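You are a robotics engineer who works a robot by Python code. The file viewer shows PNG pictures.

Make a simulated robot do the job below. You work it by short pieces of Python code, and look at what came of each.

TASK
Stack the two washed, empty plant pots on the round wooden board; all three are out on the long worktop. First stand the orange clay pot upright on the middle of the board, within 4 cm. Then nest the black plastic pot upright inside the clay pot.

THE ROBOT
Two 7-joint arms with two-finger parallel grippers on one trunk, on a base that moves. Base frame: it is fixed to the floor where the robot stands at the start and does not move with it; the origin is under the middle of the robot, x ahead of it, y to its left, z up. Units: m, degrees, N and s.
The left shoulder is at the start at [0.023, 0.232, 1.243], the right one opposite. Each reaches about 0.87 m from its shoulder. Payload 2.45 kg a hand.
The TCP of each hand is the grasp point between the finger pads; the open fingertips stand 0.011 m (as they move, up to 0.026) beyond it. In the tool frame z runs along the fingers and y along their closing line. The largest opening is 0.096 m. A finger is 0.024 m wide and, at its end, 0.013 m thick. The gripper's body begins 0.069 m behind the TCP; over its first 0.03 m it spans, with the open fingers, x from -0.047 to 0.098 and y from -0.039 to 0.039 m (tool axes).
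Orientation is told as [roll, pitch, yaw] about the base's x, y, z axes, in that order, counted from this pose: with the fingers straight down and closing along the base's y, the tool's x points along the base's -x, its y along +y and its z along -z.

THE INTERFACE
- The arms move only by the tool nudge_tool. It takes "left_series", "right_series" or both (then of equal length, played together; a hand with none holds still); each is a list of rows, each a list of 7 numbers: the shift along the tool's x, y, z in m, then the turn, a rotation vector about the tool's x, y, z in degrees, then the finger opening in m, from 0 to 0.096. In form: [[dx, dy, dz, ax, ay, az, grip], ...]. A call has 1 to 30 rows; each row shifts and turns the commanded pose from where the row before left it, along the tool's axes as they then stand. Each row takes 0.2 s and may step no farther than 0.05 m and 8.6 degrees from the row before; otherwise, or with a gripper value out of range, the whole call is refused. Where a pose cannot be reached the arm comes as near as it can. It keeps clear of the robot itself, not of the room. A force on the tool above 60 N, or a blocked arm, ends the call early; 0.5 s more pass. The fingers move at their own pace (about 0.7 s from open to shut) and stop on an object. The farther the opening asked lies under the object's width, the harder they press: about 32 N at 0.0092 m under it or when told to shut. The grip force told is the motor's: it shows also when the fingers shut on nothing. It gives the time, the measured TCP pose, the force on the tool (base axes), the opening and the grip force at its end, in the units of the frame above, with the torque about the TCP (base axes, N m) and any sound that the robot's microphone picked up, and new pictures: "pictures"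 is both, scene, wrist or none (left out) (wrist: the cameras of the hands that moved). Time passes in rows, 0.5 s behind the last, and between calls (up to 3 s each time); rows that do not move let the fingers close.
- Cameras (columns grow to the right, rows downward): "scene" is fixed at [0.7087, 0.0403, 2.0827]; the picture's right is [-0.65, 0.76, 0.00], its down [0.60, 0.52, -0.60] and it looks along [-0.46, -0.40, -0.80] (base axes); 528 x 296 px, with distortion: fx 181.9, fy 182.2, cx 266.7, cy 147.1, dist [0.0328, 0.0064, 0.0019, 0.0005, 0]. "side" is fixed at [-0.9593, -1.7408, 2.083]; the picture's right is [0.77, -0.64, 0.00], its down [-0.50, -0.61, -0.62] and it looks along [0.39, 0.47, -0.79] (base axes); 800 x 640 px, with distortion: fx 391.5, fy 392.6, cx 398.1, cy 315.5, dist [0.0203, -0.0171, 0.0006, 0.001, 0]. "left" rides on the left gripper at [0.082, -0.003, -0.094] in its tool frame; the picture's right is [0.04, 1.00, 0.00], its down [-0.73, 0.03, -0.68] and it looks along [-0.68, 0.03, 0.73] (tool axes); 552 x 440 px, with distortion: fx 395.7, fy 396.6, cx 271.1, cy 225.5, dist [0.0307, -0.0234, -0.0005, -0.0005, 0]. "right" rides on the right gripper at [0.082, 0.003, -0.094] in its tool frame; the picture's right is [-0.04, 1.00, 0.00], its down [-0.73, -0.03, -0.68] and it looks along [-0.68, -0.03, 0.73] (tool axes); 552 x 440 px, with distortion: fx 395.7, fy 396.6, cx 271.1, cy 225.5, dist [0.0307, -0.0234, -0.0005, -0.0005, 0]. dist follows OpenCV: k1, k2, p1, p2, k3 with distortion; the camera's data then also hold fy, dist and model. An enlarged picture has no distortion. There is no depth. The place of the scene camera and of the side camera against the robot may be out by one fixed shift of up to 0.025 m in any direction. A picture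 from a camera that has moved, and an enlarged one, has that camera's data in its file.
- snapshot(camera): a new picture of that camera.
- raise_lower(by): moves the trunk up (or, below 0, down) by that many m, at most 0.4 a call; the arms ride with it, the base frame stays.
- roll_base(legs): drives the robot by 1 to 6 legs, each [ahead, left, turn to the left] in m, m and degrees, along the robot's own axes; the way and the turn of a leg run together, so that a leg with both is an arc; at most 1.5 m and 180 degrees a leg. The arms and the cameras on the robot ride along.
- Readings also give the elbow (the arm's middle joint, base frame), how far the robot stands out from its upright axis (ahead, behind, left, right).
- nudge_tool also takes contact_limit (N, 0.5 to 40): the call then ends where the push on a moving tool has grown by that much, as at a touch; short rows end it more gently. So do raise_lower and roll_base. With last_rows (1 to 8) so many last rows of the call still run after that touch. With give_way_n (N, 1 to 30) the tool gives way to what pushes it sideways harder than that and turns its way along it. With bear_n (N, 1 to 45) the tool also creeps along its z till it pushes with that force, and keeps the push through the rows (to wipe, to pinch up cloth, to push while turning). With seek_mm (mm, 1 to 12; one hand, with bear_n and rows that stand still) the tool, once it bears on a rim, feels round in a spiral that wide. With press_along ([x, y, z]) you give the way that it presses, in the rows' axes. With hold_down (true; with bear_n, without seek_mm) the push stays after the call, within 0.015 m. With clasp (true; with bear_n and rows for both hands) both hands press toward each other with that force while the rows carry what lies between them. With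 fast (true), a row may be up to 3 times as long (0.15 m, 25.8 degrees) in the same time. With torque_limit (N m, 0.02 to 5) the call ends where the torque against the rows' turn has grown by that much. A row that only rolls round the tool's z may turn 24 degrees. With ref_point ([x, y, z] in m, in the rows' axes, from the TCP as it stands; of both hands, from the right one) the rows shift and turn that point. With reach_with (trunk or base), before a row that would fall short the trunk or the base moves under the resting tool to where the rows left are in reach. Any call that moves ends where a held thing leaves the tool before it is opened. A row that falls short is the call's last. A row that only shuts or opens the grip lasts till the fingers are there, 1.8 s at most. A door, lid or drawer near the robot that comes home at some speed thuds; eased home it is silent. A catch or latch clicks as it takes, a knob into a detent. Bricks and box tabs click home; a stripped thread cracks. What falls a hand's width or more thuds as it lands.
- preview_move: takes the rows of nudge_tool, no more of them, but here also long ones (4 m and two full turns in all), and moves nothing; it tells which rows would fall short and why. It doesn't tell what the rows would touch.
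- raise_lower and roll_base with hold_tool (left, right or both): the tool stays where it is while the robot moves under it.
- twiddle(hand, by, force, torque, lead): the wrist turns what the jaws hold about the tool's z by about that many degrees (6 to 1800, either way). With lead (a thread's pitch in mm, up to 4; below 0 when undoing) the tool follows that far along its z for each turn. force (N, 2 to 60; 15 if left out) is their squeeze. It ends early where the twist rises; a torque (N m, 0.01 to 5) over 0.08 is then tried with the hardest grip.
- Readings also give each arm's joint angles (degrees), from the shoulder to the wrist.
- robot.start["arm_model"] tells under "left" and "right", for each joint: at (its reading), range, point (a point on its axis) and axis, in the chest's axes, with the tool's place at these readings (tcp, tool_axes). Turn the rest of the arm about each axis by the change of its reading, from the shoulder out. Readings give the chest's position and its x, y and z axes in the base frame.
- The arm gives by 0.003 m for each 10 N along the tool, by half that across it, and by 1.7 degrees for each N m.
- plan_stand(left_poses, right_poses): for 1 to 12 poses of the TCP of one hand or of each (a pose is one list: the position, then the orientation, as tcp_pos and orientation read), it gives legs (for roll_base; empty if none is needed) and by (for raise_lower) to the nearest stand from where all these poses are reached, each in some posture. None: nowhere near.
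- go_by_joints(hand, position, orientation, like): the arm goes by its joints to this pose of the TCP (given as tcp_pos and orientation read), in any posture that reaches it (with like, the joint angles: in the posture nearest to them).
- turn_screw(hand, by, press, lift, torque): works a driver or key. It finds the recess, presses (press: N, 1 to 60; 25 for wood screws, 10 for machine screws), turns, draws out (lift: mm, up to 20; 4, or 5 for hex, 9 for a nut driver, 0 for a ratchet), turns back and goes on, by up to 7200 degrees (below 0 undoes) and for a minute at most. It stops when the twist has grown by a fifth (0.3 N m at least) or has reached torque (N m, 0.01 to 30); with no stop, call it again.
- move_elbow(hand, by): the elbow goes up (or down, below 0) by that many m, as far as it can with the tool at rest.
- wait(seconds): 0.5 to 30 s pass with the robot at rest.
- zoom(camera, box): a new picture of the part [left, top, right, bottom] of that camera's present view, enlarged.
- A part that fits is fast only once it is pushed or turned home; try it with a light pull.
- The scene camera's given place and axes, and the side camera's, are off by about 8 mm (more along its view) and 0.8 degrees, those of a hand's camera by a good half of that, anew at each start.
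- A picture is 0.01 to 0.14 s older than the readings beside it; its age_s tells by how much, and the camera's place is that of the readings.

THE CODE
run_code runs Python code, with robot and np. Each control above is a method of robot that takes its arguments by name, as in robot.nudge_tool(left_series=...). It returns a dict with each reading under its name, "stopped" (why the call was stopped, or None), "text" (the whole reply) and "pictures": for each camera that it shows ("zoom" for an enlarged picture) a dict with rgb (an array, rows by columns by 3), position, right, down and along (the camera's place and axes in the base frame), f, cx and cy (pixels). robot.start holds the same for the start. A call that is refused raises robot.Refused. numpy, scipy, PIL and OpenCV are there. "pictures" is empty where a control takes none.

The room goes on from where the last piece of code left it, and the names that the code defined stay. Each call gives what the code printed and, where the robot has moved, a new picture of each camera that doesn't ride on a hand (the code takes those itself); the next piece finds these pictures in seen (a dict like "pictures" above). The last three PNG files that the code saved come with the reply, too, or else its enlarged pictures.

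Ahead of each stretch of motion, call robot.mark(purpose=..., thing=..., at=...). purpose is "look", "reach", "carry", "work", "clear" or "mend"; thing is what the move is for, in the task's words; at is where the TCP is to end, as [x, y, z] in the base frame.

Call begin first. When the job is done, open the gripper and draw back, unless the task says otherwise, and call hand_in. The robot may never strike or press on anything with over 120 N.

Request:
begin()

```text
The code runs in /workdir/runs/start0.
time_s: 0.0
left_tcp_pos: [0.3814, 0.0301, 1.2381]
left_orientation: [0.1, 0.1, 0.0]
left_wrist_force: [-0.1, -0.4, -0.1]
left_torque: [-0.01, 0.01, 0.03]
left_finger_gap: 0.096
left_gripper_force: 0.2
left_joint angles: [108.8, 21.8, -75.8, 104.0, 111.8, -105.3, 87.2]
left_elbow: [0.3359, 0.3359, 1.3529]
right_tcp_pos: [0.322, -0.2075, 1.3009]
right_orientation: [0.2, 0.1, 0.0]
right_wrist_force: [0.0, 0.4, -0.2]
right_torque: [0.02, 0.0, -0.01]
right_finger_gap: 0.096
right_gripper_force: 0.0
right_joint angles: [116.6, 49.6, -69.8, 116.9, -54.2, 115.1, -101.2]
right_elbow: [0.2414, -0.4752, 1.3593]
trunk travel left (down, up): [-0.41, 0.157]
robot x, y, heading: [0.0004, 0.0021, 0.1]
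stands out: [0.435, 0.298, 0.396, 0.55]
chest position: [0.0069, -0.0014, 1.2421]
chest axes: [[0.9998, 0.0, -0.0191], [0.0, 1.0, 0.0012], [0.0191, -0.0012, 0.9998]]
at 0 s; pictures: scene, side
```

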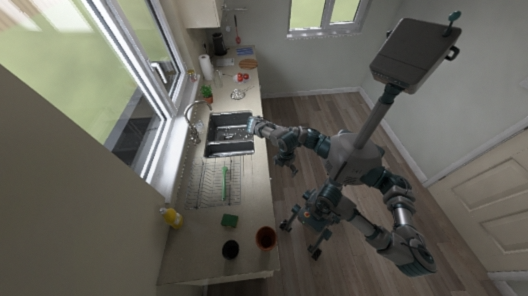

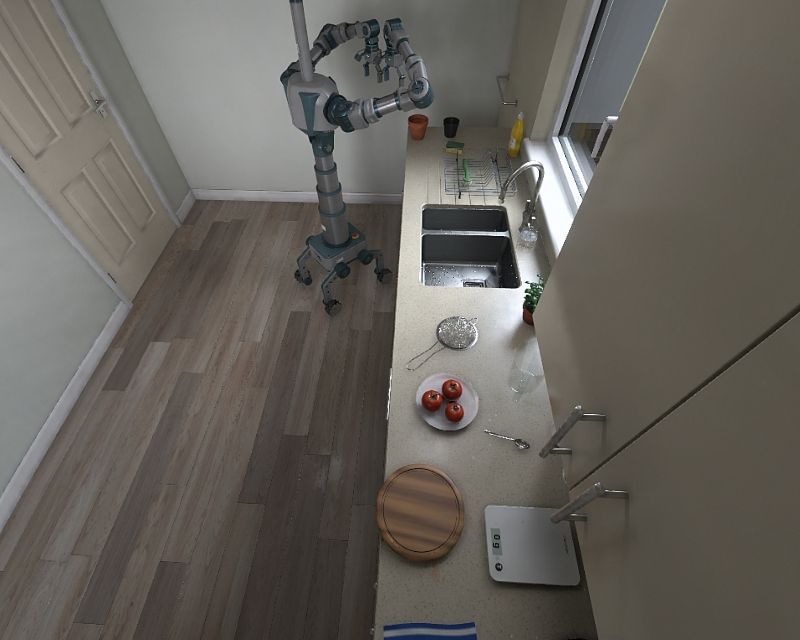

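```python
import numpy as np, cv2
from PIL import Image
print(robot.start.keys())
print(robot.start['text'])
print(robot.start['arm_model'])
for k,p in robot.start['pictures'].items():
    print(k,{a:(b if a!='rgb' else b.shape) for a,b in p.items()})
z1=robot.zoom(camera='side',box=[390,90,490,170])
z2=robot.zoom(camera='scene',box=[205,205,295,275])
z3=robot.zoom(camera='side',box=[350,440,500,580])
for z in (z1,z2,z3):
    print(z['text']); print({a:(b if a!='rgb' else b.shape) for a,b in z['pictures']['zoom'].items()})
```

```text
dict_keys(['stopped', 'text', 'time_s', 'left_tcp_pos', 'left_orientation', 'left_wrist_force', 'left_torque', 'left_finger_gap', 'left_gripper_force', 'left_joint angles', 'left_elbow', 'right_tcp_pos', 'right_orientation', 'right_wrist_force', 'right_torque', 'right_finger_gap', 'right_gripper_force', 'right_joint angles', 'right_elbow', 'trunk travel left (down, up)', 'robot x, y, heading', 'stands out', 'chest position', 'chest axes', 'pictures', 'arm_model'])
time_s: 0.0
left_tcp_pos: [0.3814, 0.0301, 1.2381]
left_orientation: [0.1, 0.1, 0.0]
left_wrist_force: [-0.1, -0.4, -0.1]
left_torque: [-0.01, 0.01, 0.03]
left_finger_gap: 0.096
left_gripper_force: 0.2
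left_joint angles: [108.8, 21.8, -75.8, 104.0, 111.8, -105.3, 87.2]
left_elbow: [0.3359, 0.3359, 1.3529]
right_tcp_pos: [0.322, -0.2075, 1.3009]
right_orientation: [0.2, 0.1, 0.0]
right_wrist_force: [0.0, 0.4, -0.2]
right_torque: [0.02, 0.0, -0.01]
right_finger_gap: 0.096
right_gripper_force: 0.0
right_joint angles: [116.6, 49.6, -69.8, 116.9, -54.2, 115.1, -101.2]
right_elbow: [0.2414, -0.4752, 1.3593]
trunk travel left (down, up): [-0.41, 0.157]
robot x, y, heading: [0.0004, 0.0021, 0.1]
stands out: [0.435, 0.298, 0.396, 0.55]
chest position: [0.0069, -0.0014, 1.2421]
chest axes: [[0.9998, 0.0, -0.0191], [0.0, 1.0, 0.0012], [0.0191, -0.0012, 0.9998]]
{'left': {'at': [108.82, 21.84, -75.8, 104.01, 111.82, -105.29, 87.22], 'range': [[-66.0, 170.0], [-23.0, 147.0], [-147.0, 147.0], [2.0, 144.0], [-164.0, 164.0], [-115.0, 115.0], [-172.0, 172.0]], 'point': [[0.0156, 0.1629, 0.001], [0.0156, 0.2339, 0.0009], [0.1059, 0.2722, 0.032], [0.3247, 0.3343, 0.1153], [0.3566, 0.2411, 0.1539], [0.3654, 0.0337, 0.2114], [0.3666, 0.0335, 0.1564]], 'axis': [[0.0, -1.0, 0.0012], [-0.326, 0.0011, 0.9454], [-0.8775, -0.3724, -0.3022], [0.4023, -0.2287, -0.8865], [-0.0407, 0.9629, -0.2669], [-0.9986, -0.0482, -0.0215], [-0.0217, 0.0024, 0.9998]], 'slides': [False, False, False, False, False, False, False], 'tcp': [0.3699, 0.0332, 0.0048], 'tool_axes': [[-0.9998, 0.0002, -0.0217], [0.0003, 1.0, -0.0024], [0.0217, -0.0024, -0.9998]]}, 'right': {'at': [116.58, 49.56, -69.83, 116.93, -54.17, 115.12, -101.25], 'range': [[-66.0, 170.0], [-23.0, 147.0], [-147.0, 147.0], [2.0, 144.0], [-164.0, 164.0], [-115.0, 115.0], [-172.0, 172.0]], 'point': [[0.0156, -0.1599, 0.0014], [0.0156, -0.2309, 0.0015], [0.0752, -0.3092, 0.0317], [0.229, -0.4734, 0.1213], [0.2684, -0.3956, 0.1813], [0.3045, -0.2043, 0.2735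], [0.3057, -0.2043, 0.2185]], 'axis': [[0.0, -1.0, 0.0012], [0.4506, -0.0011, -0.8927], [0.5791, -0.7607, 0.2932], [-0.6572, -0.2228, 0.72], [0.1678, 0.888, 0.428], [-0.9805, 0.1956, -0.0214], [0.0217, -0.0002, -0.9998]], 'slides': [False, False, False, False, False, False, False], 'tcp': [0.309, -0.2044, 0.0669], 'tool_axes': [[-0.9998, 0.0006, -0.0217], [0.0006, 1.0, -0.0002], [0.0217, -0.0002, -0.9998]]}}
scene {'position': array([0.7087, 0.0403, 2.0827]), 'right': array([-0.6541,  0.7564,  0.    ]), 'down': array([ 0.6028,  0.5213, -0.6041]), 'along': array([-0.4569, -0.3951, -0.7969]), 'f': 181.9, 'cx': 266.7, 'cy': 147.1, 'fy': 182.2, 'dist': array([0.0328, 0.0064, 0.0019, 0.0005, 0.    ]), 'model': 'radial', 'age_s': 0.081, 'rgb': (296, 528, 3)}
right {'position': array([ 0.2407, -0.2039,  1.3952]), 'right': array([0.0393, 0.9992, 0.0037]), 'down': array([ 0.7346, -0.0314,  0.6778]), 'along': array([ 0.6774, -0.0239, -0.7352]), 'f': 395.7, 'cx': 271.1, 'cy': 225.5, 'fy': 396.6, 'dist': array([ 0.0307, -0.0234, -0.0005, -0.0005,  0.    ]), 'model': 'radial', 'age_s': 0.09, 'rgb': (440, 552, 3)}
left {'position': array([0.3004, 0.0268, 1.3302]), 'right': array([-4.070e-02,  9.992e-01, -7.000e-04]), 'down': array([0.7346, 0.0305, 0.6778]), 'along': array([ 0.6773,  0.0271, -0.7352]), 'f': 395.7, 'cx': 271.1, 'cy': 225.5, 'fy': 396.6, 'dist': array([ 0.0307, -0.0234, -0.0005, -0.0005,  0.    ]), 'model': 'radial', 'age_s': 0.074, 'rgb': (440, 552, 3)}
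side {'position': array([-0.9593, -1.7408,  2.083 ]), 'right': array([ 0.7686, -0.6397,  0.    ]), 'down': array([-0.5041, -0.6056, -0.6158]), 'along': array([ 0.3939,  0.4733, -0.7879]), 'f': 391.5, 'cx': 398.1, 'cy': 315.5, 'fy': 392.6, 'dist': array([ 0.0203, -0.0171,  0.0006,  0.001 ,  0.    ]), 'model': 'radial', 'age_s': 0.083, 'rgb': (640, 800, 3)}
8.02 times; it has an f, cx and cy of its own
{'position': array([-0.9593, -1.7408,  2.083 ]), 'right': array([ 0.7686, -0.6397,  0.    ]), 'down': array([-0.5041, -0.6056, -0.6158]), 'along': array([ 0.3939,  0.4733, -0.7879]), 'f': 3141.1, 'cx': 65.4, 'cy': 1798.9, 'age_s': 0.083, 'rgb': (640, 800, 3)}
4.37 times; it has an f, cx and cy of its own
{'position': array([0.7087, 0.0403, 2.0827]), 'right': array([-0.6541,  0.7564,  0.    ]), 'down': array([ 0.6028,  0.5213, -0.6041]), 'along': array([-0.4569, -0.3951, -0.7969]), 'f': 794.8, 'cx': 336.3, 'cy': -250.4, 'age_s': 0.081, 'rgb': (296, 528, 3)}
4.62 times; it has an f, cx and cy of its own
{'position': array([-0.9593, -1.7408,  2.083 ]), 'right': array([ 0.7686, -0.6397,  0.    ]), 'down': array([-0.5041, -0.6056, -0.6158]), 'along': array([ 0.3939,  0.4733, -0.7879]), 'f': 1810.5, 'cx': 276.3, 'cy': -571.9, 'age_s': 0.083, 'rgb': (640, 800, 3)}
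at 0 s; pictures: 002_zoom.png, 003_zoom.png, 004_zoom.png
```

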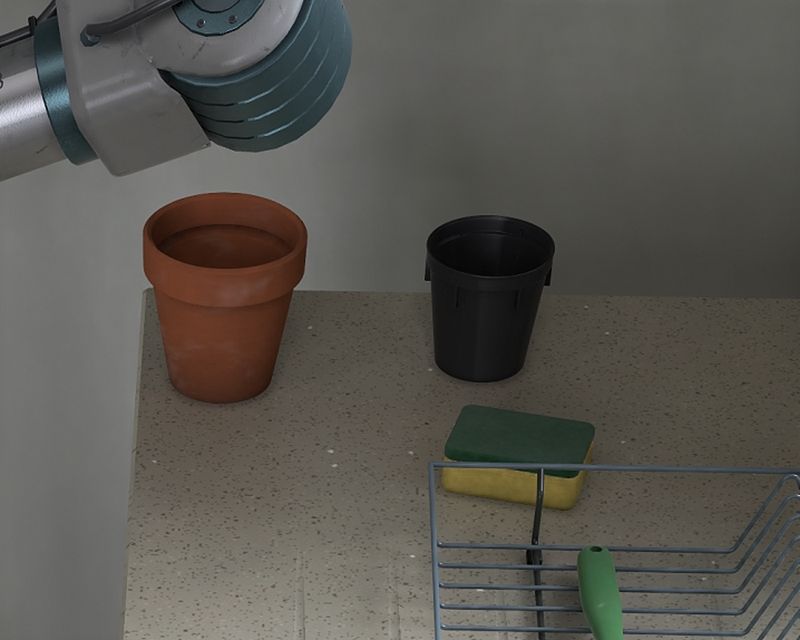

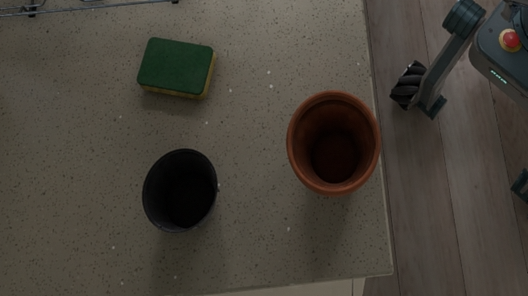

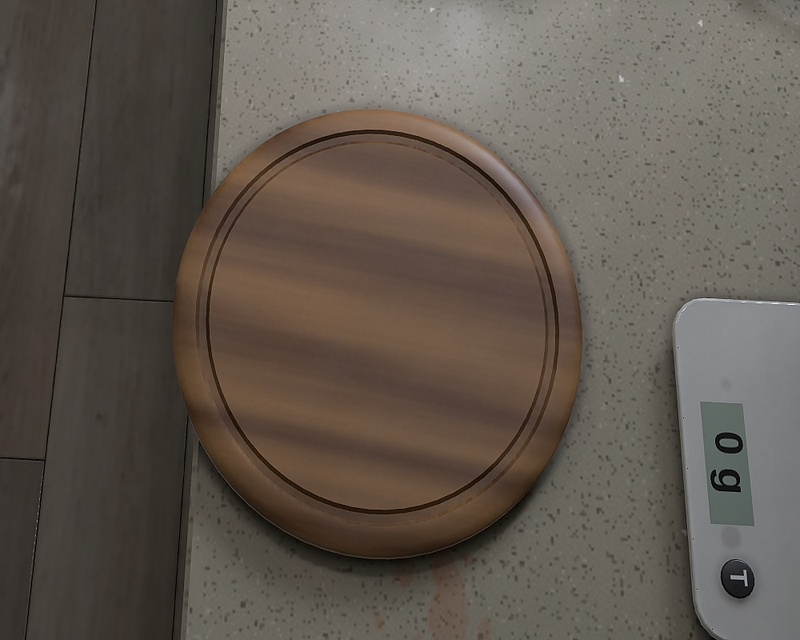

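```python
S=robot.start['pictures']
Z1=z1['pictures']['zoom'];Z2=z2['pictures']['zoom'];Z3=z3['pictures']['zoom']
Image.fromarray(np.hstack([S['left']['rgb'],S['right']['rgb']])).save('w.png')
Image.fromarray(S['scene']['rgb']).resize((1584,888),Image.LANCZOS).save('sc.png')
Image.fromarray(S['side']['rgb']).resize((1600,1280),Image.LANCZOS).save('si.png')
```

```text
at 0 s; pictures: w.png, sc.png, si.png
```

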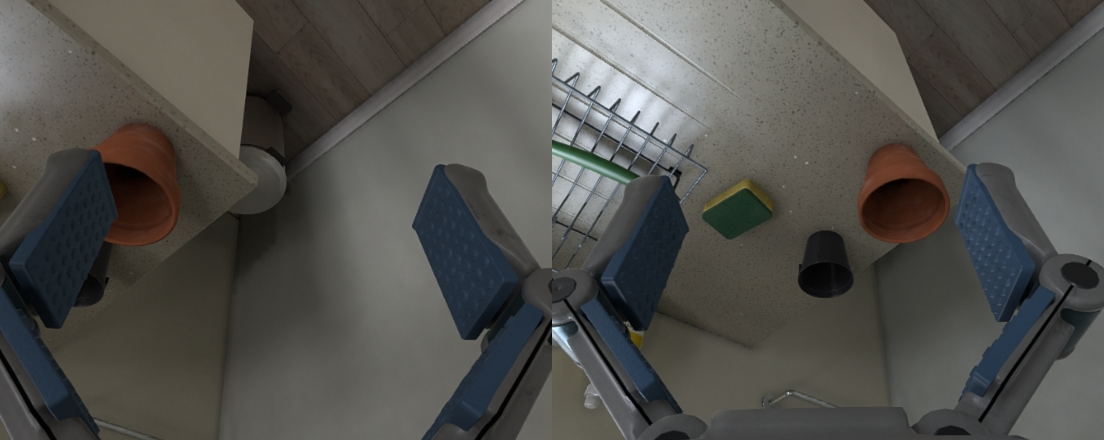

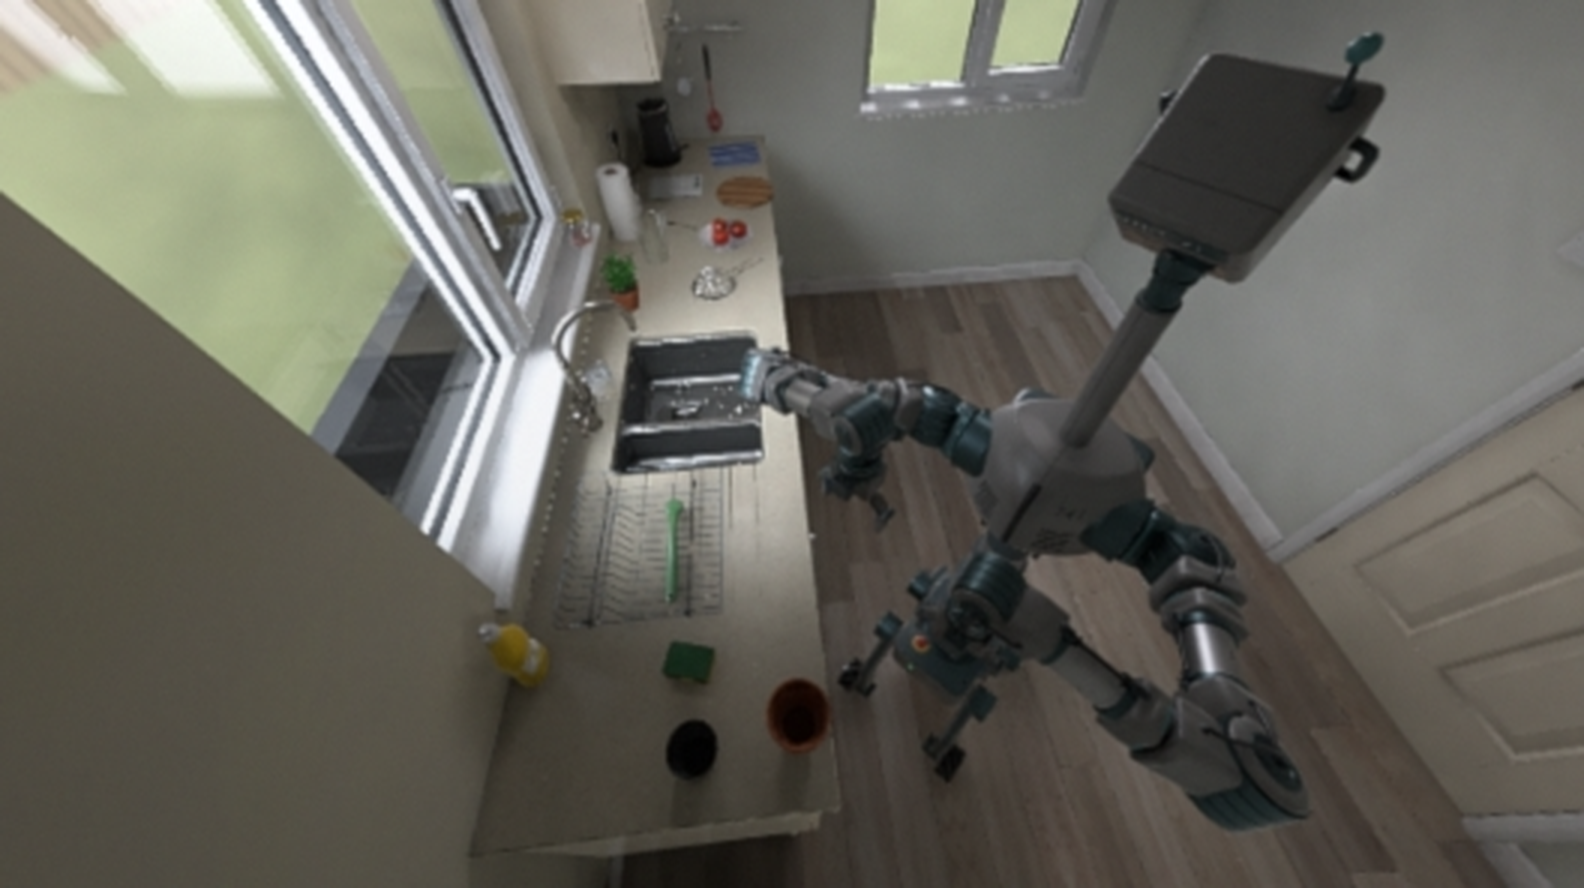

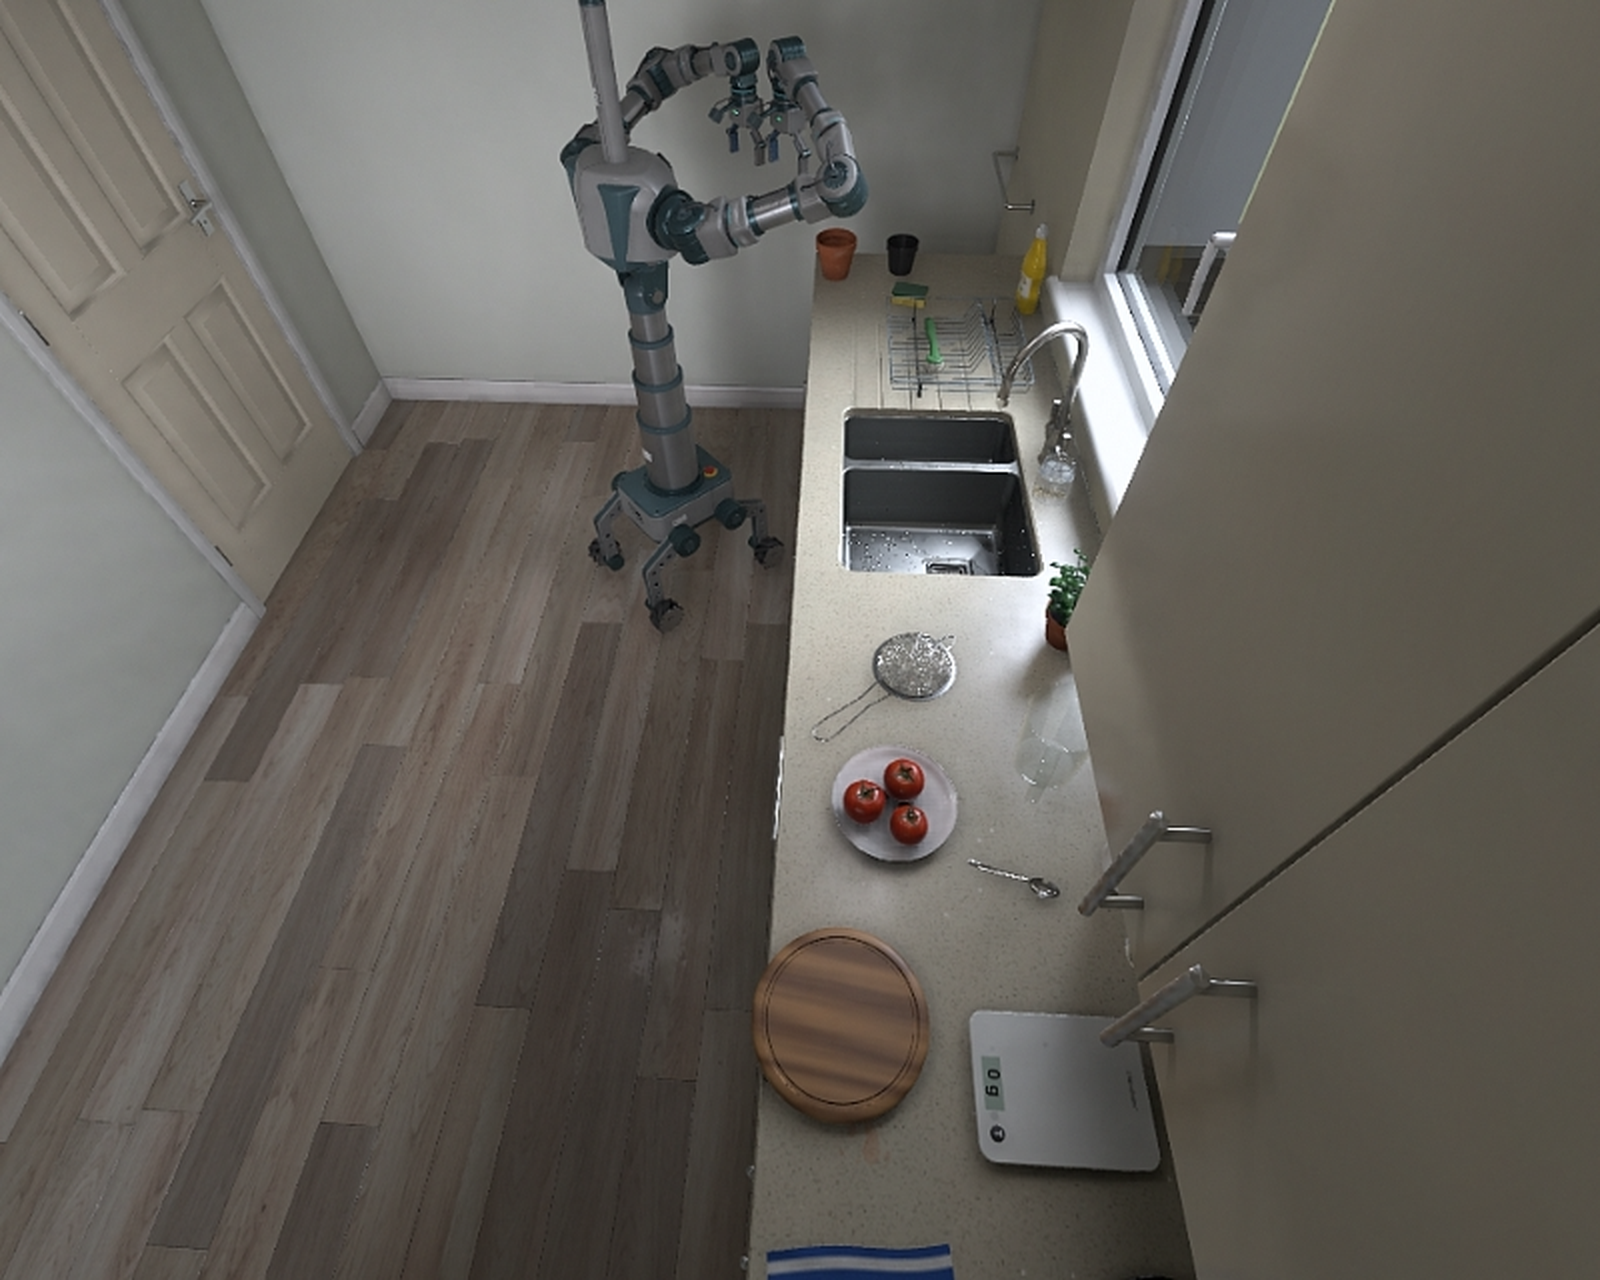

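```python
z4=robot.zoom(camera='right',box=[230,130,420,310]); Z4=z4['pictures']['zoom']
z5=robot.zoom(camera='left',box=[60,110,280,320]); Z5=z5['pictures']['zoom']
z6=robot.zoom(camera='scene',box=[215,218,285,265]); Z6=z6['pictures']['zoom']
for n,Z in (('a',Z4),('b',Z5),('c',Z6)):
    print({a:(b if a!='rgb' else b.shape) for a,b in Z.items()})
    im=Image.fromarray(Z['rgb']); im.resize((im.width*2,im.height*2),Image.LANCZOS).save(n+'.png')
```

```text
{'position': array([ 0.2407, -0.2039,  1.3952]), 'right': array([0.0393, 0.9992, 0.0037]), 'down': array([ 0.7346, -0.0314,  0.6778]), 'along': array([ 0.6774, -0.0239, -0.7352]), 'f': 978.1, 'cx': 143.2, 'cy': 234.8, 'age_s': 0.09, 'rgb': (443, 552, 3)}
{'position': array([0.3004, 0.0268, 1.3302]), 'right': array([-4.070e-02,  9.992e-01, -7.000e-04]), 'down': array([0.7346, 0.0305, 0.6778]), 'along': array([ 0.6773,  0.0271, -0.7352]), 'f': 838.4, 'cx': 488.4, 'cy': 243.3, 'age_s': 0.074, 'rgb': (443, 552, 3)}
{'position': array([0.7087, 0.0403, 2.0827]), 'right': array([-0.6541,  0.7564,  0.    ]), 'down': array([ 0.6028,  0.5213, -0.6041]), 'along': array([-0.4569, -0.3951, -0.7969]), 'f': 1184.0, 'cx': 371.6, 'cy': -456.2, 'age_s': 0.081, 'rgb': (296, 528, 3)}
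at 0 s; pictures: a.png, b.png, c.png
```

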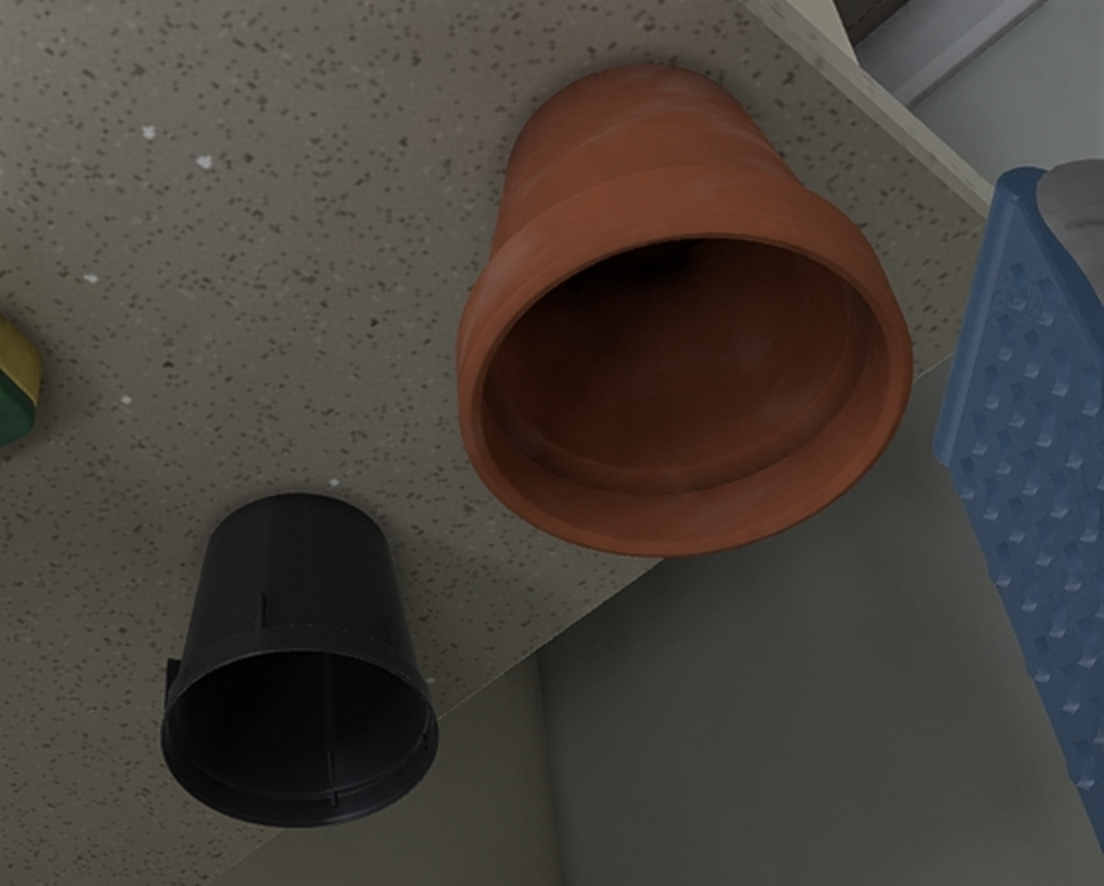

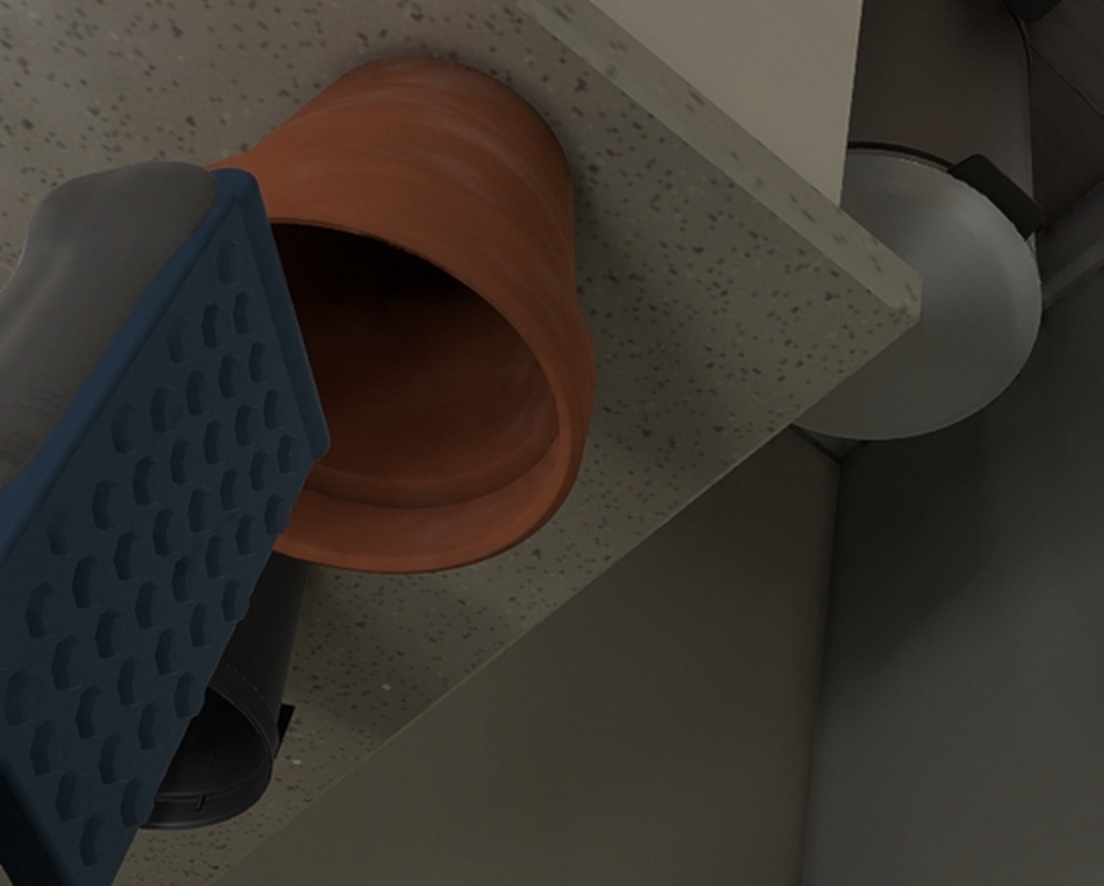

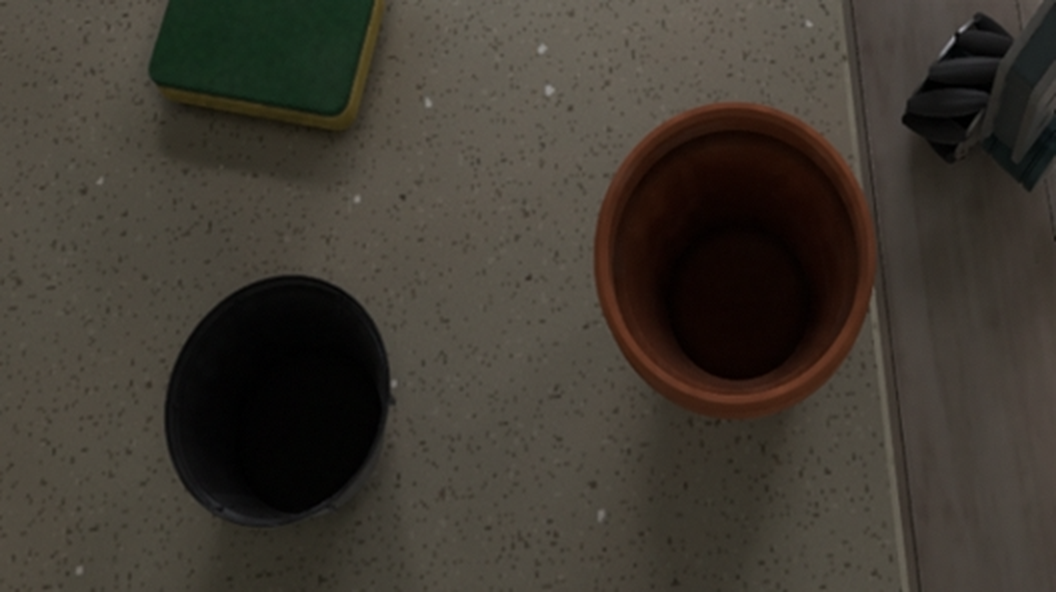

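```python
from scipy.optimize import least_squares
from scipy.spatial.transform import Rotation as Rot
def ray(P,u,v):
    if 'dist' in P and P.get('dist') is not None:
        K=np.array([[P['f'],0,P['cx']],[0,P.get('fy',P['f']),P['cy']],[0,0,1]])
        x,y=cv2.undistortPoints(np.array([[[u,v]]],float),K,np.array(P['dist']))[0,0]
    else:
        x=(u-P['cx'])/P['f'];y=(v-P['cy'])/P['f']
    d=P['right']*x+P['down']*y+P['along']
    return np.array(P['position'],float),d/np.linalg.norm(d)
def proj(P,X):
    X=np.atleast_2d(X)-P['position']
    c=np.stack([X@P['right'],X@P['down'],X@P['along']],1)
    if 'dist' in P and P.get('dist') is not None:
        K=np.array([[P['f'],0,P['cx']],[0,P.get('fy',P['f']),P['cy']],[0,0,1]])
        return cv2.projectPoints(c,np.zeros(3),np.zeros(3),K,np.array(P['dist']))[0][:,0]
    return np.stack([c[:,0]/c[:,2]*P['f']+P['cx'],c[:,1]/c[:,2]*P['f']+P['cy']],1)
def onz(P,u,v,z):
    o,d=ray(P,u,v);return o+d*(z-o[2])/d[2]
def tri(*obs):
    A=np.zeros((3,3));b=np.zeros(3);rs=[]
    for P,u,v in obs:
        o,d=ray(P,u,v);M=np.eye(3)-np.outer(d,d);A+=M;b+=M@o;rs.append((o,M))
    X=np.linalg.solve(A,b)
    return X,[round(float(np.linalg.norm(M@(X-o))),4) for o,M in rs]
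np.set_printoptions(precision=4,suppress=True)
h=lambda u,v:((u+.5)/2-.5,(v+.5)/2-.5)
a=[(149,132),(205,161),(90,279),(126,400),(334,482)]
c=[(542,49),(549,90),(428,102),(357,198),(393,383)]
for p,q in zip(a,c):
    X,r=tri((Z4,*h(*p)),(Z6,*h(*q)));print(X,r,proj(Z1,X),proj(Z5,X)*2)
```

```text
[ 0.5367 -0.2433  0.9301] [0.0092, 0.0092] [[338.6115 444.9091]] [[-71.0073  89.5967]]
[ 0.5478 -0.2285  0.9287] [0.0092, 0.0092] [[335.715  433.2402]] [[  2.25   125.3008]]
[ 0.5876 -0.2661  0.9297] [0.0083, 0.0083] [[413.5018 434.41  ]] [[-83.1612 244.5124]]
[ 0.6373 -0.2609  0.9272] [0.0076, 0.0076] [[458.6798 411.5965]] [[  0.0158 374.745 ]]
[ 0.679  -0.1962  0.9228] [0.008, 0.008] [[437.1675 363.2887]] [[251.1803 471.9175]]
at 0 s; pictures: none, as the robot has not moved
```

```python
z7=robot.zoom(camera='side',box=[400,105,470,150]); Z7=z7['pictures']['zoom']
print({a:(b if a!='rgb' else b.shape) for a,b in Z7.items()})
def gam(im,g=0.55): return (255*(im/255.)**g).astype(np.uint8)
im=Image.fromarray(gam(Z7['rgb'])); im.resize((im.width*2,im.height*2),Image.LANCZOS).save('a.png')
z8=robot.zoom(camera='right',box=[235,222,315,306]); Z8=z8['pictures']['zoom']
print({a:(b if a!='rgb' else b.shape) for a,b in Z8.items()})
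im=Image.fromarray(gam(Z8['rgb'])); im.resize((im.width*2,im.height*2),Image.LANCZOS).save('b.png')
z9=robot.zoom(camera='scene',box=[215,236,245,264]); Z9=z9['pictures']['zoom']
print({a:(b if a!='rgb' else b.shape) for a,b in Z9.items()})
im=Image.fromarray(gam(Z9['rgb'])); im.resize((im.width*2,im.height*2),Image.LANCZOS).save('c.png')
```

```text
{'position': array([-0.9593, -1.7408,  2.083 ]), 'right': array([ 0.7686, -0.6397,  0.    ]), 'down': array([-0.5041, -0.6056, -0.6158]), 'along': array([ 0.3939,  0.4733, -0.7879]), 'f': 4483.0, 'cx': -20.2, 'cy': 2459.7, 'age_s': 0.083, 'rgb': (640, 800, 3)}
{'position': array([ 0.2407, -0.2039,  1.3952]), 'right': array([0.0393, 0.9992, 0.0037]), 'down': array([ 0.7346, -0.0314,  0.6778]), 'along': array([ 0.6774, -0.0239, -0.7352]), 'f': 2092.7, 'cx': 255.3, 'cy': 18.4, 'age_s': 0.09, 'rgb': (443, 552, 3)}
{'position': array([0.7087, 0.0403, 2.0827]), 'right': array([-0.6541,  0.7564,  0.    ]), 'down': array([ 0.6028,  0.5213, -0.6041]), 'along': array([-0.4569, -0.3951, -0.7969]), 'f': 1988.3, 'cx': 660.3, 'cy': -956.9, 'age_s': 0.081, 'rgb': (296, 528, 3)}
at 0 s; pictures: a.png, b.png, c.png
```

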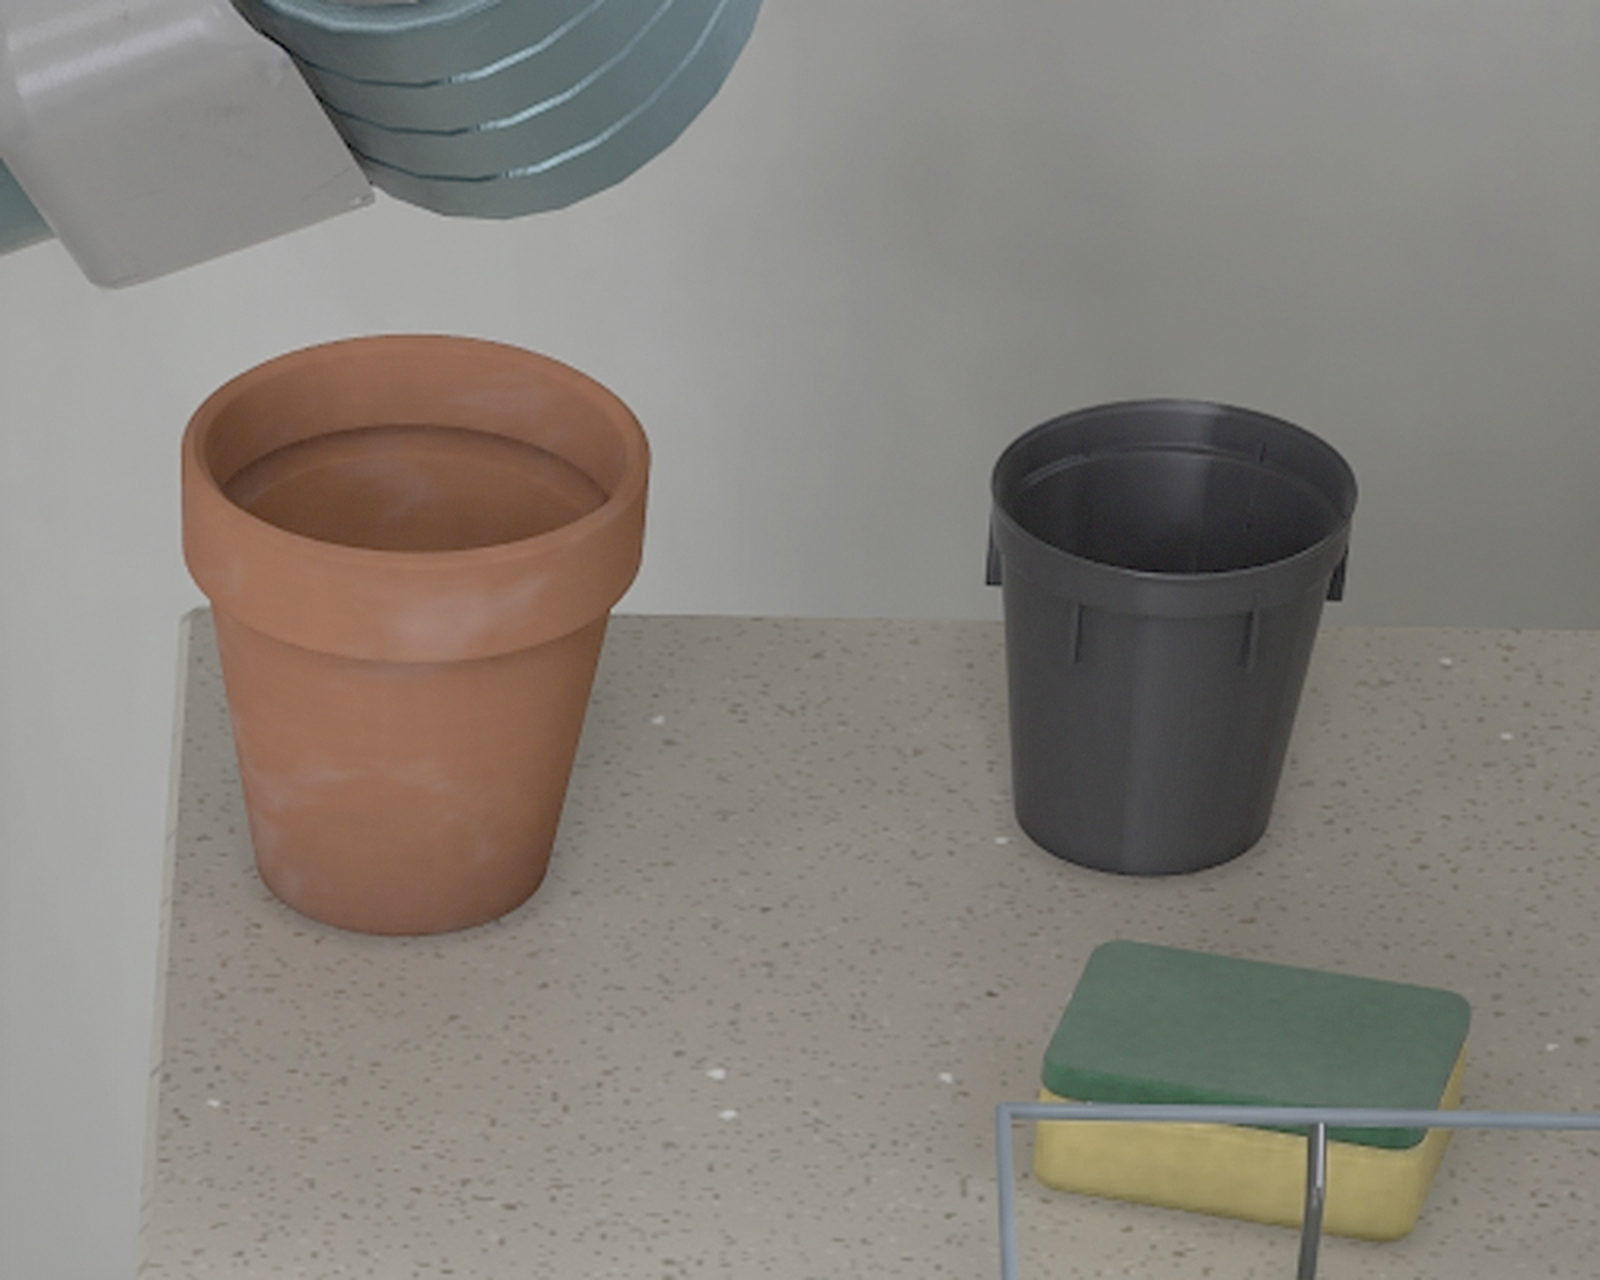

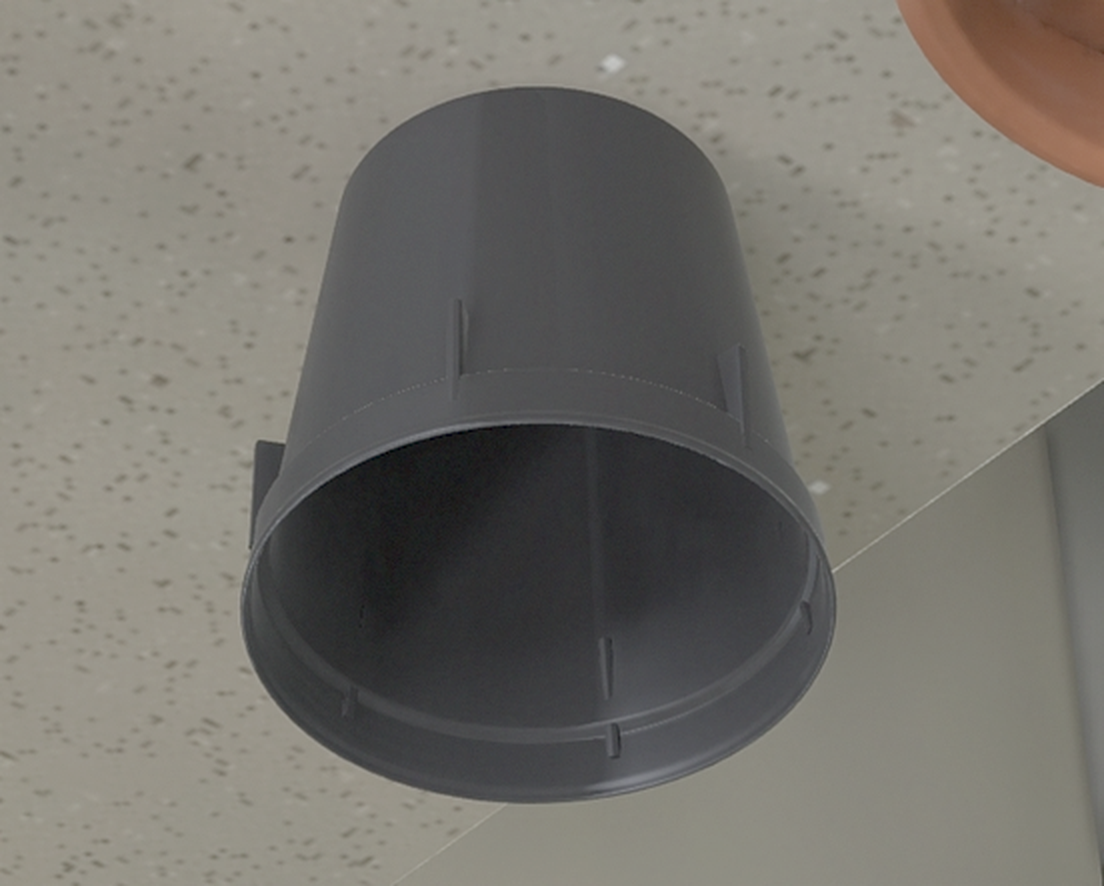

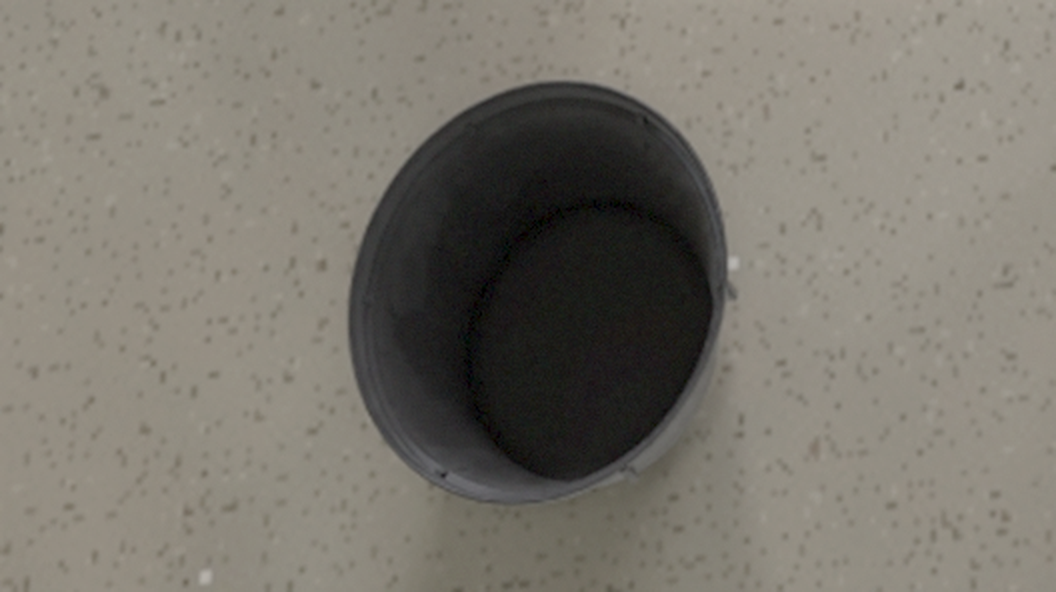

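```python
z10=robot.zoom(camera='left',box=[0,40,180,184]); Z10=z10['pictures']['zoom']
im=Image.fromarray(gam(Z10['rgb'])); im.resize((im.width*2,im.height*2),Image.LANCZOS).save('a.png')
z11=robot.zoom(camera='right',box=[200,50,400,210]); Z11=z11['pictures']['zoom']
im=Image.fromarray(gam(Z11['rgb'])); im.resize((im.width*2,im.height*2),Image.LANCZOS).save('b.png')
z12=robot.zoom(camera='scene',box=[218,50,272,90]); Z12=z12['pictures']['zoom']
im=Image.fromarray(gam(Z12['rgb'],.8)); im.resize((im.width*3,im.height*3),Image.LANCZOS).save('c.png')
```

```text
at 0 s; pictures: a.png, b.png, c.png
```

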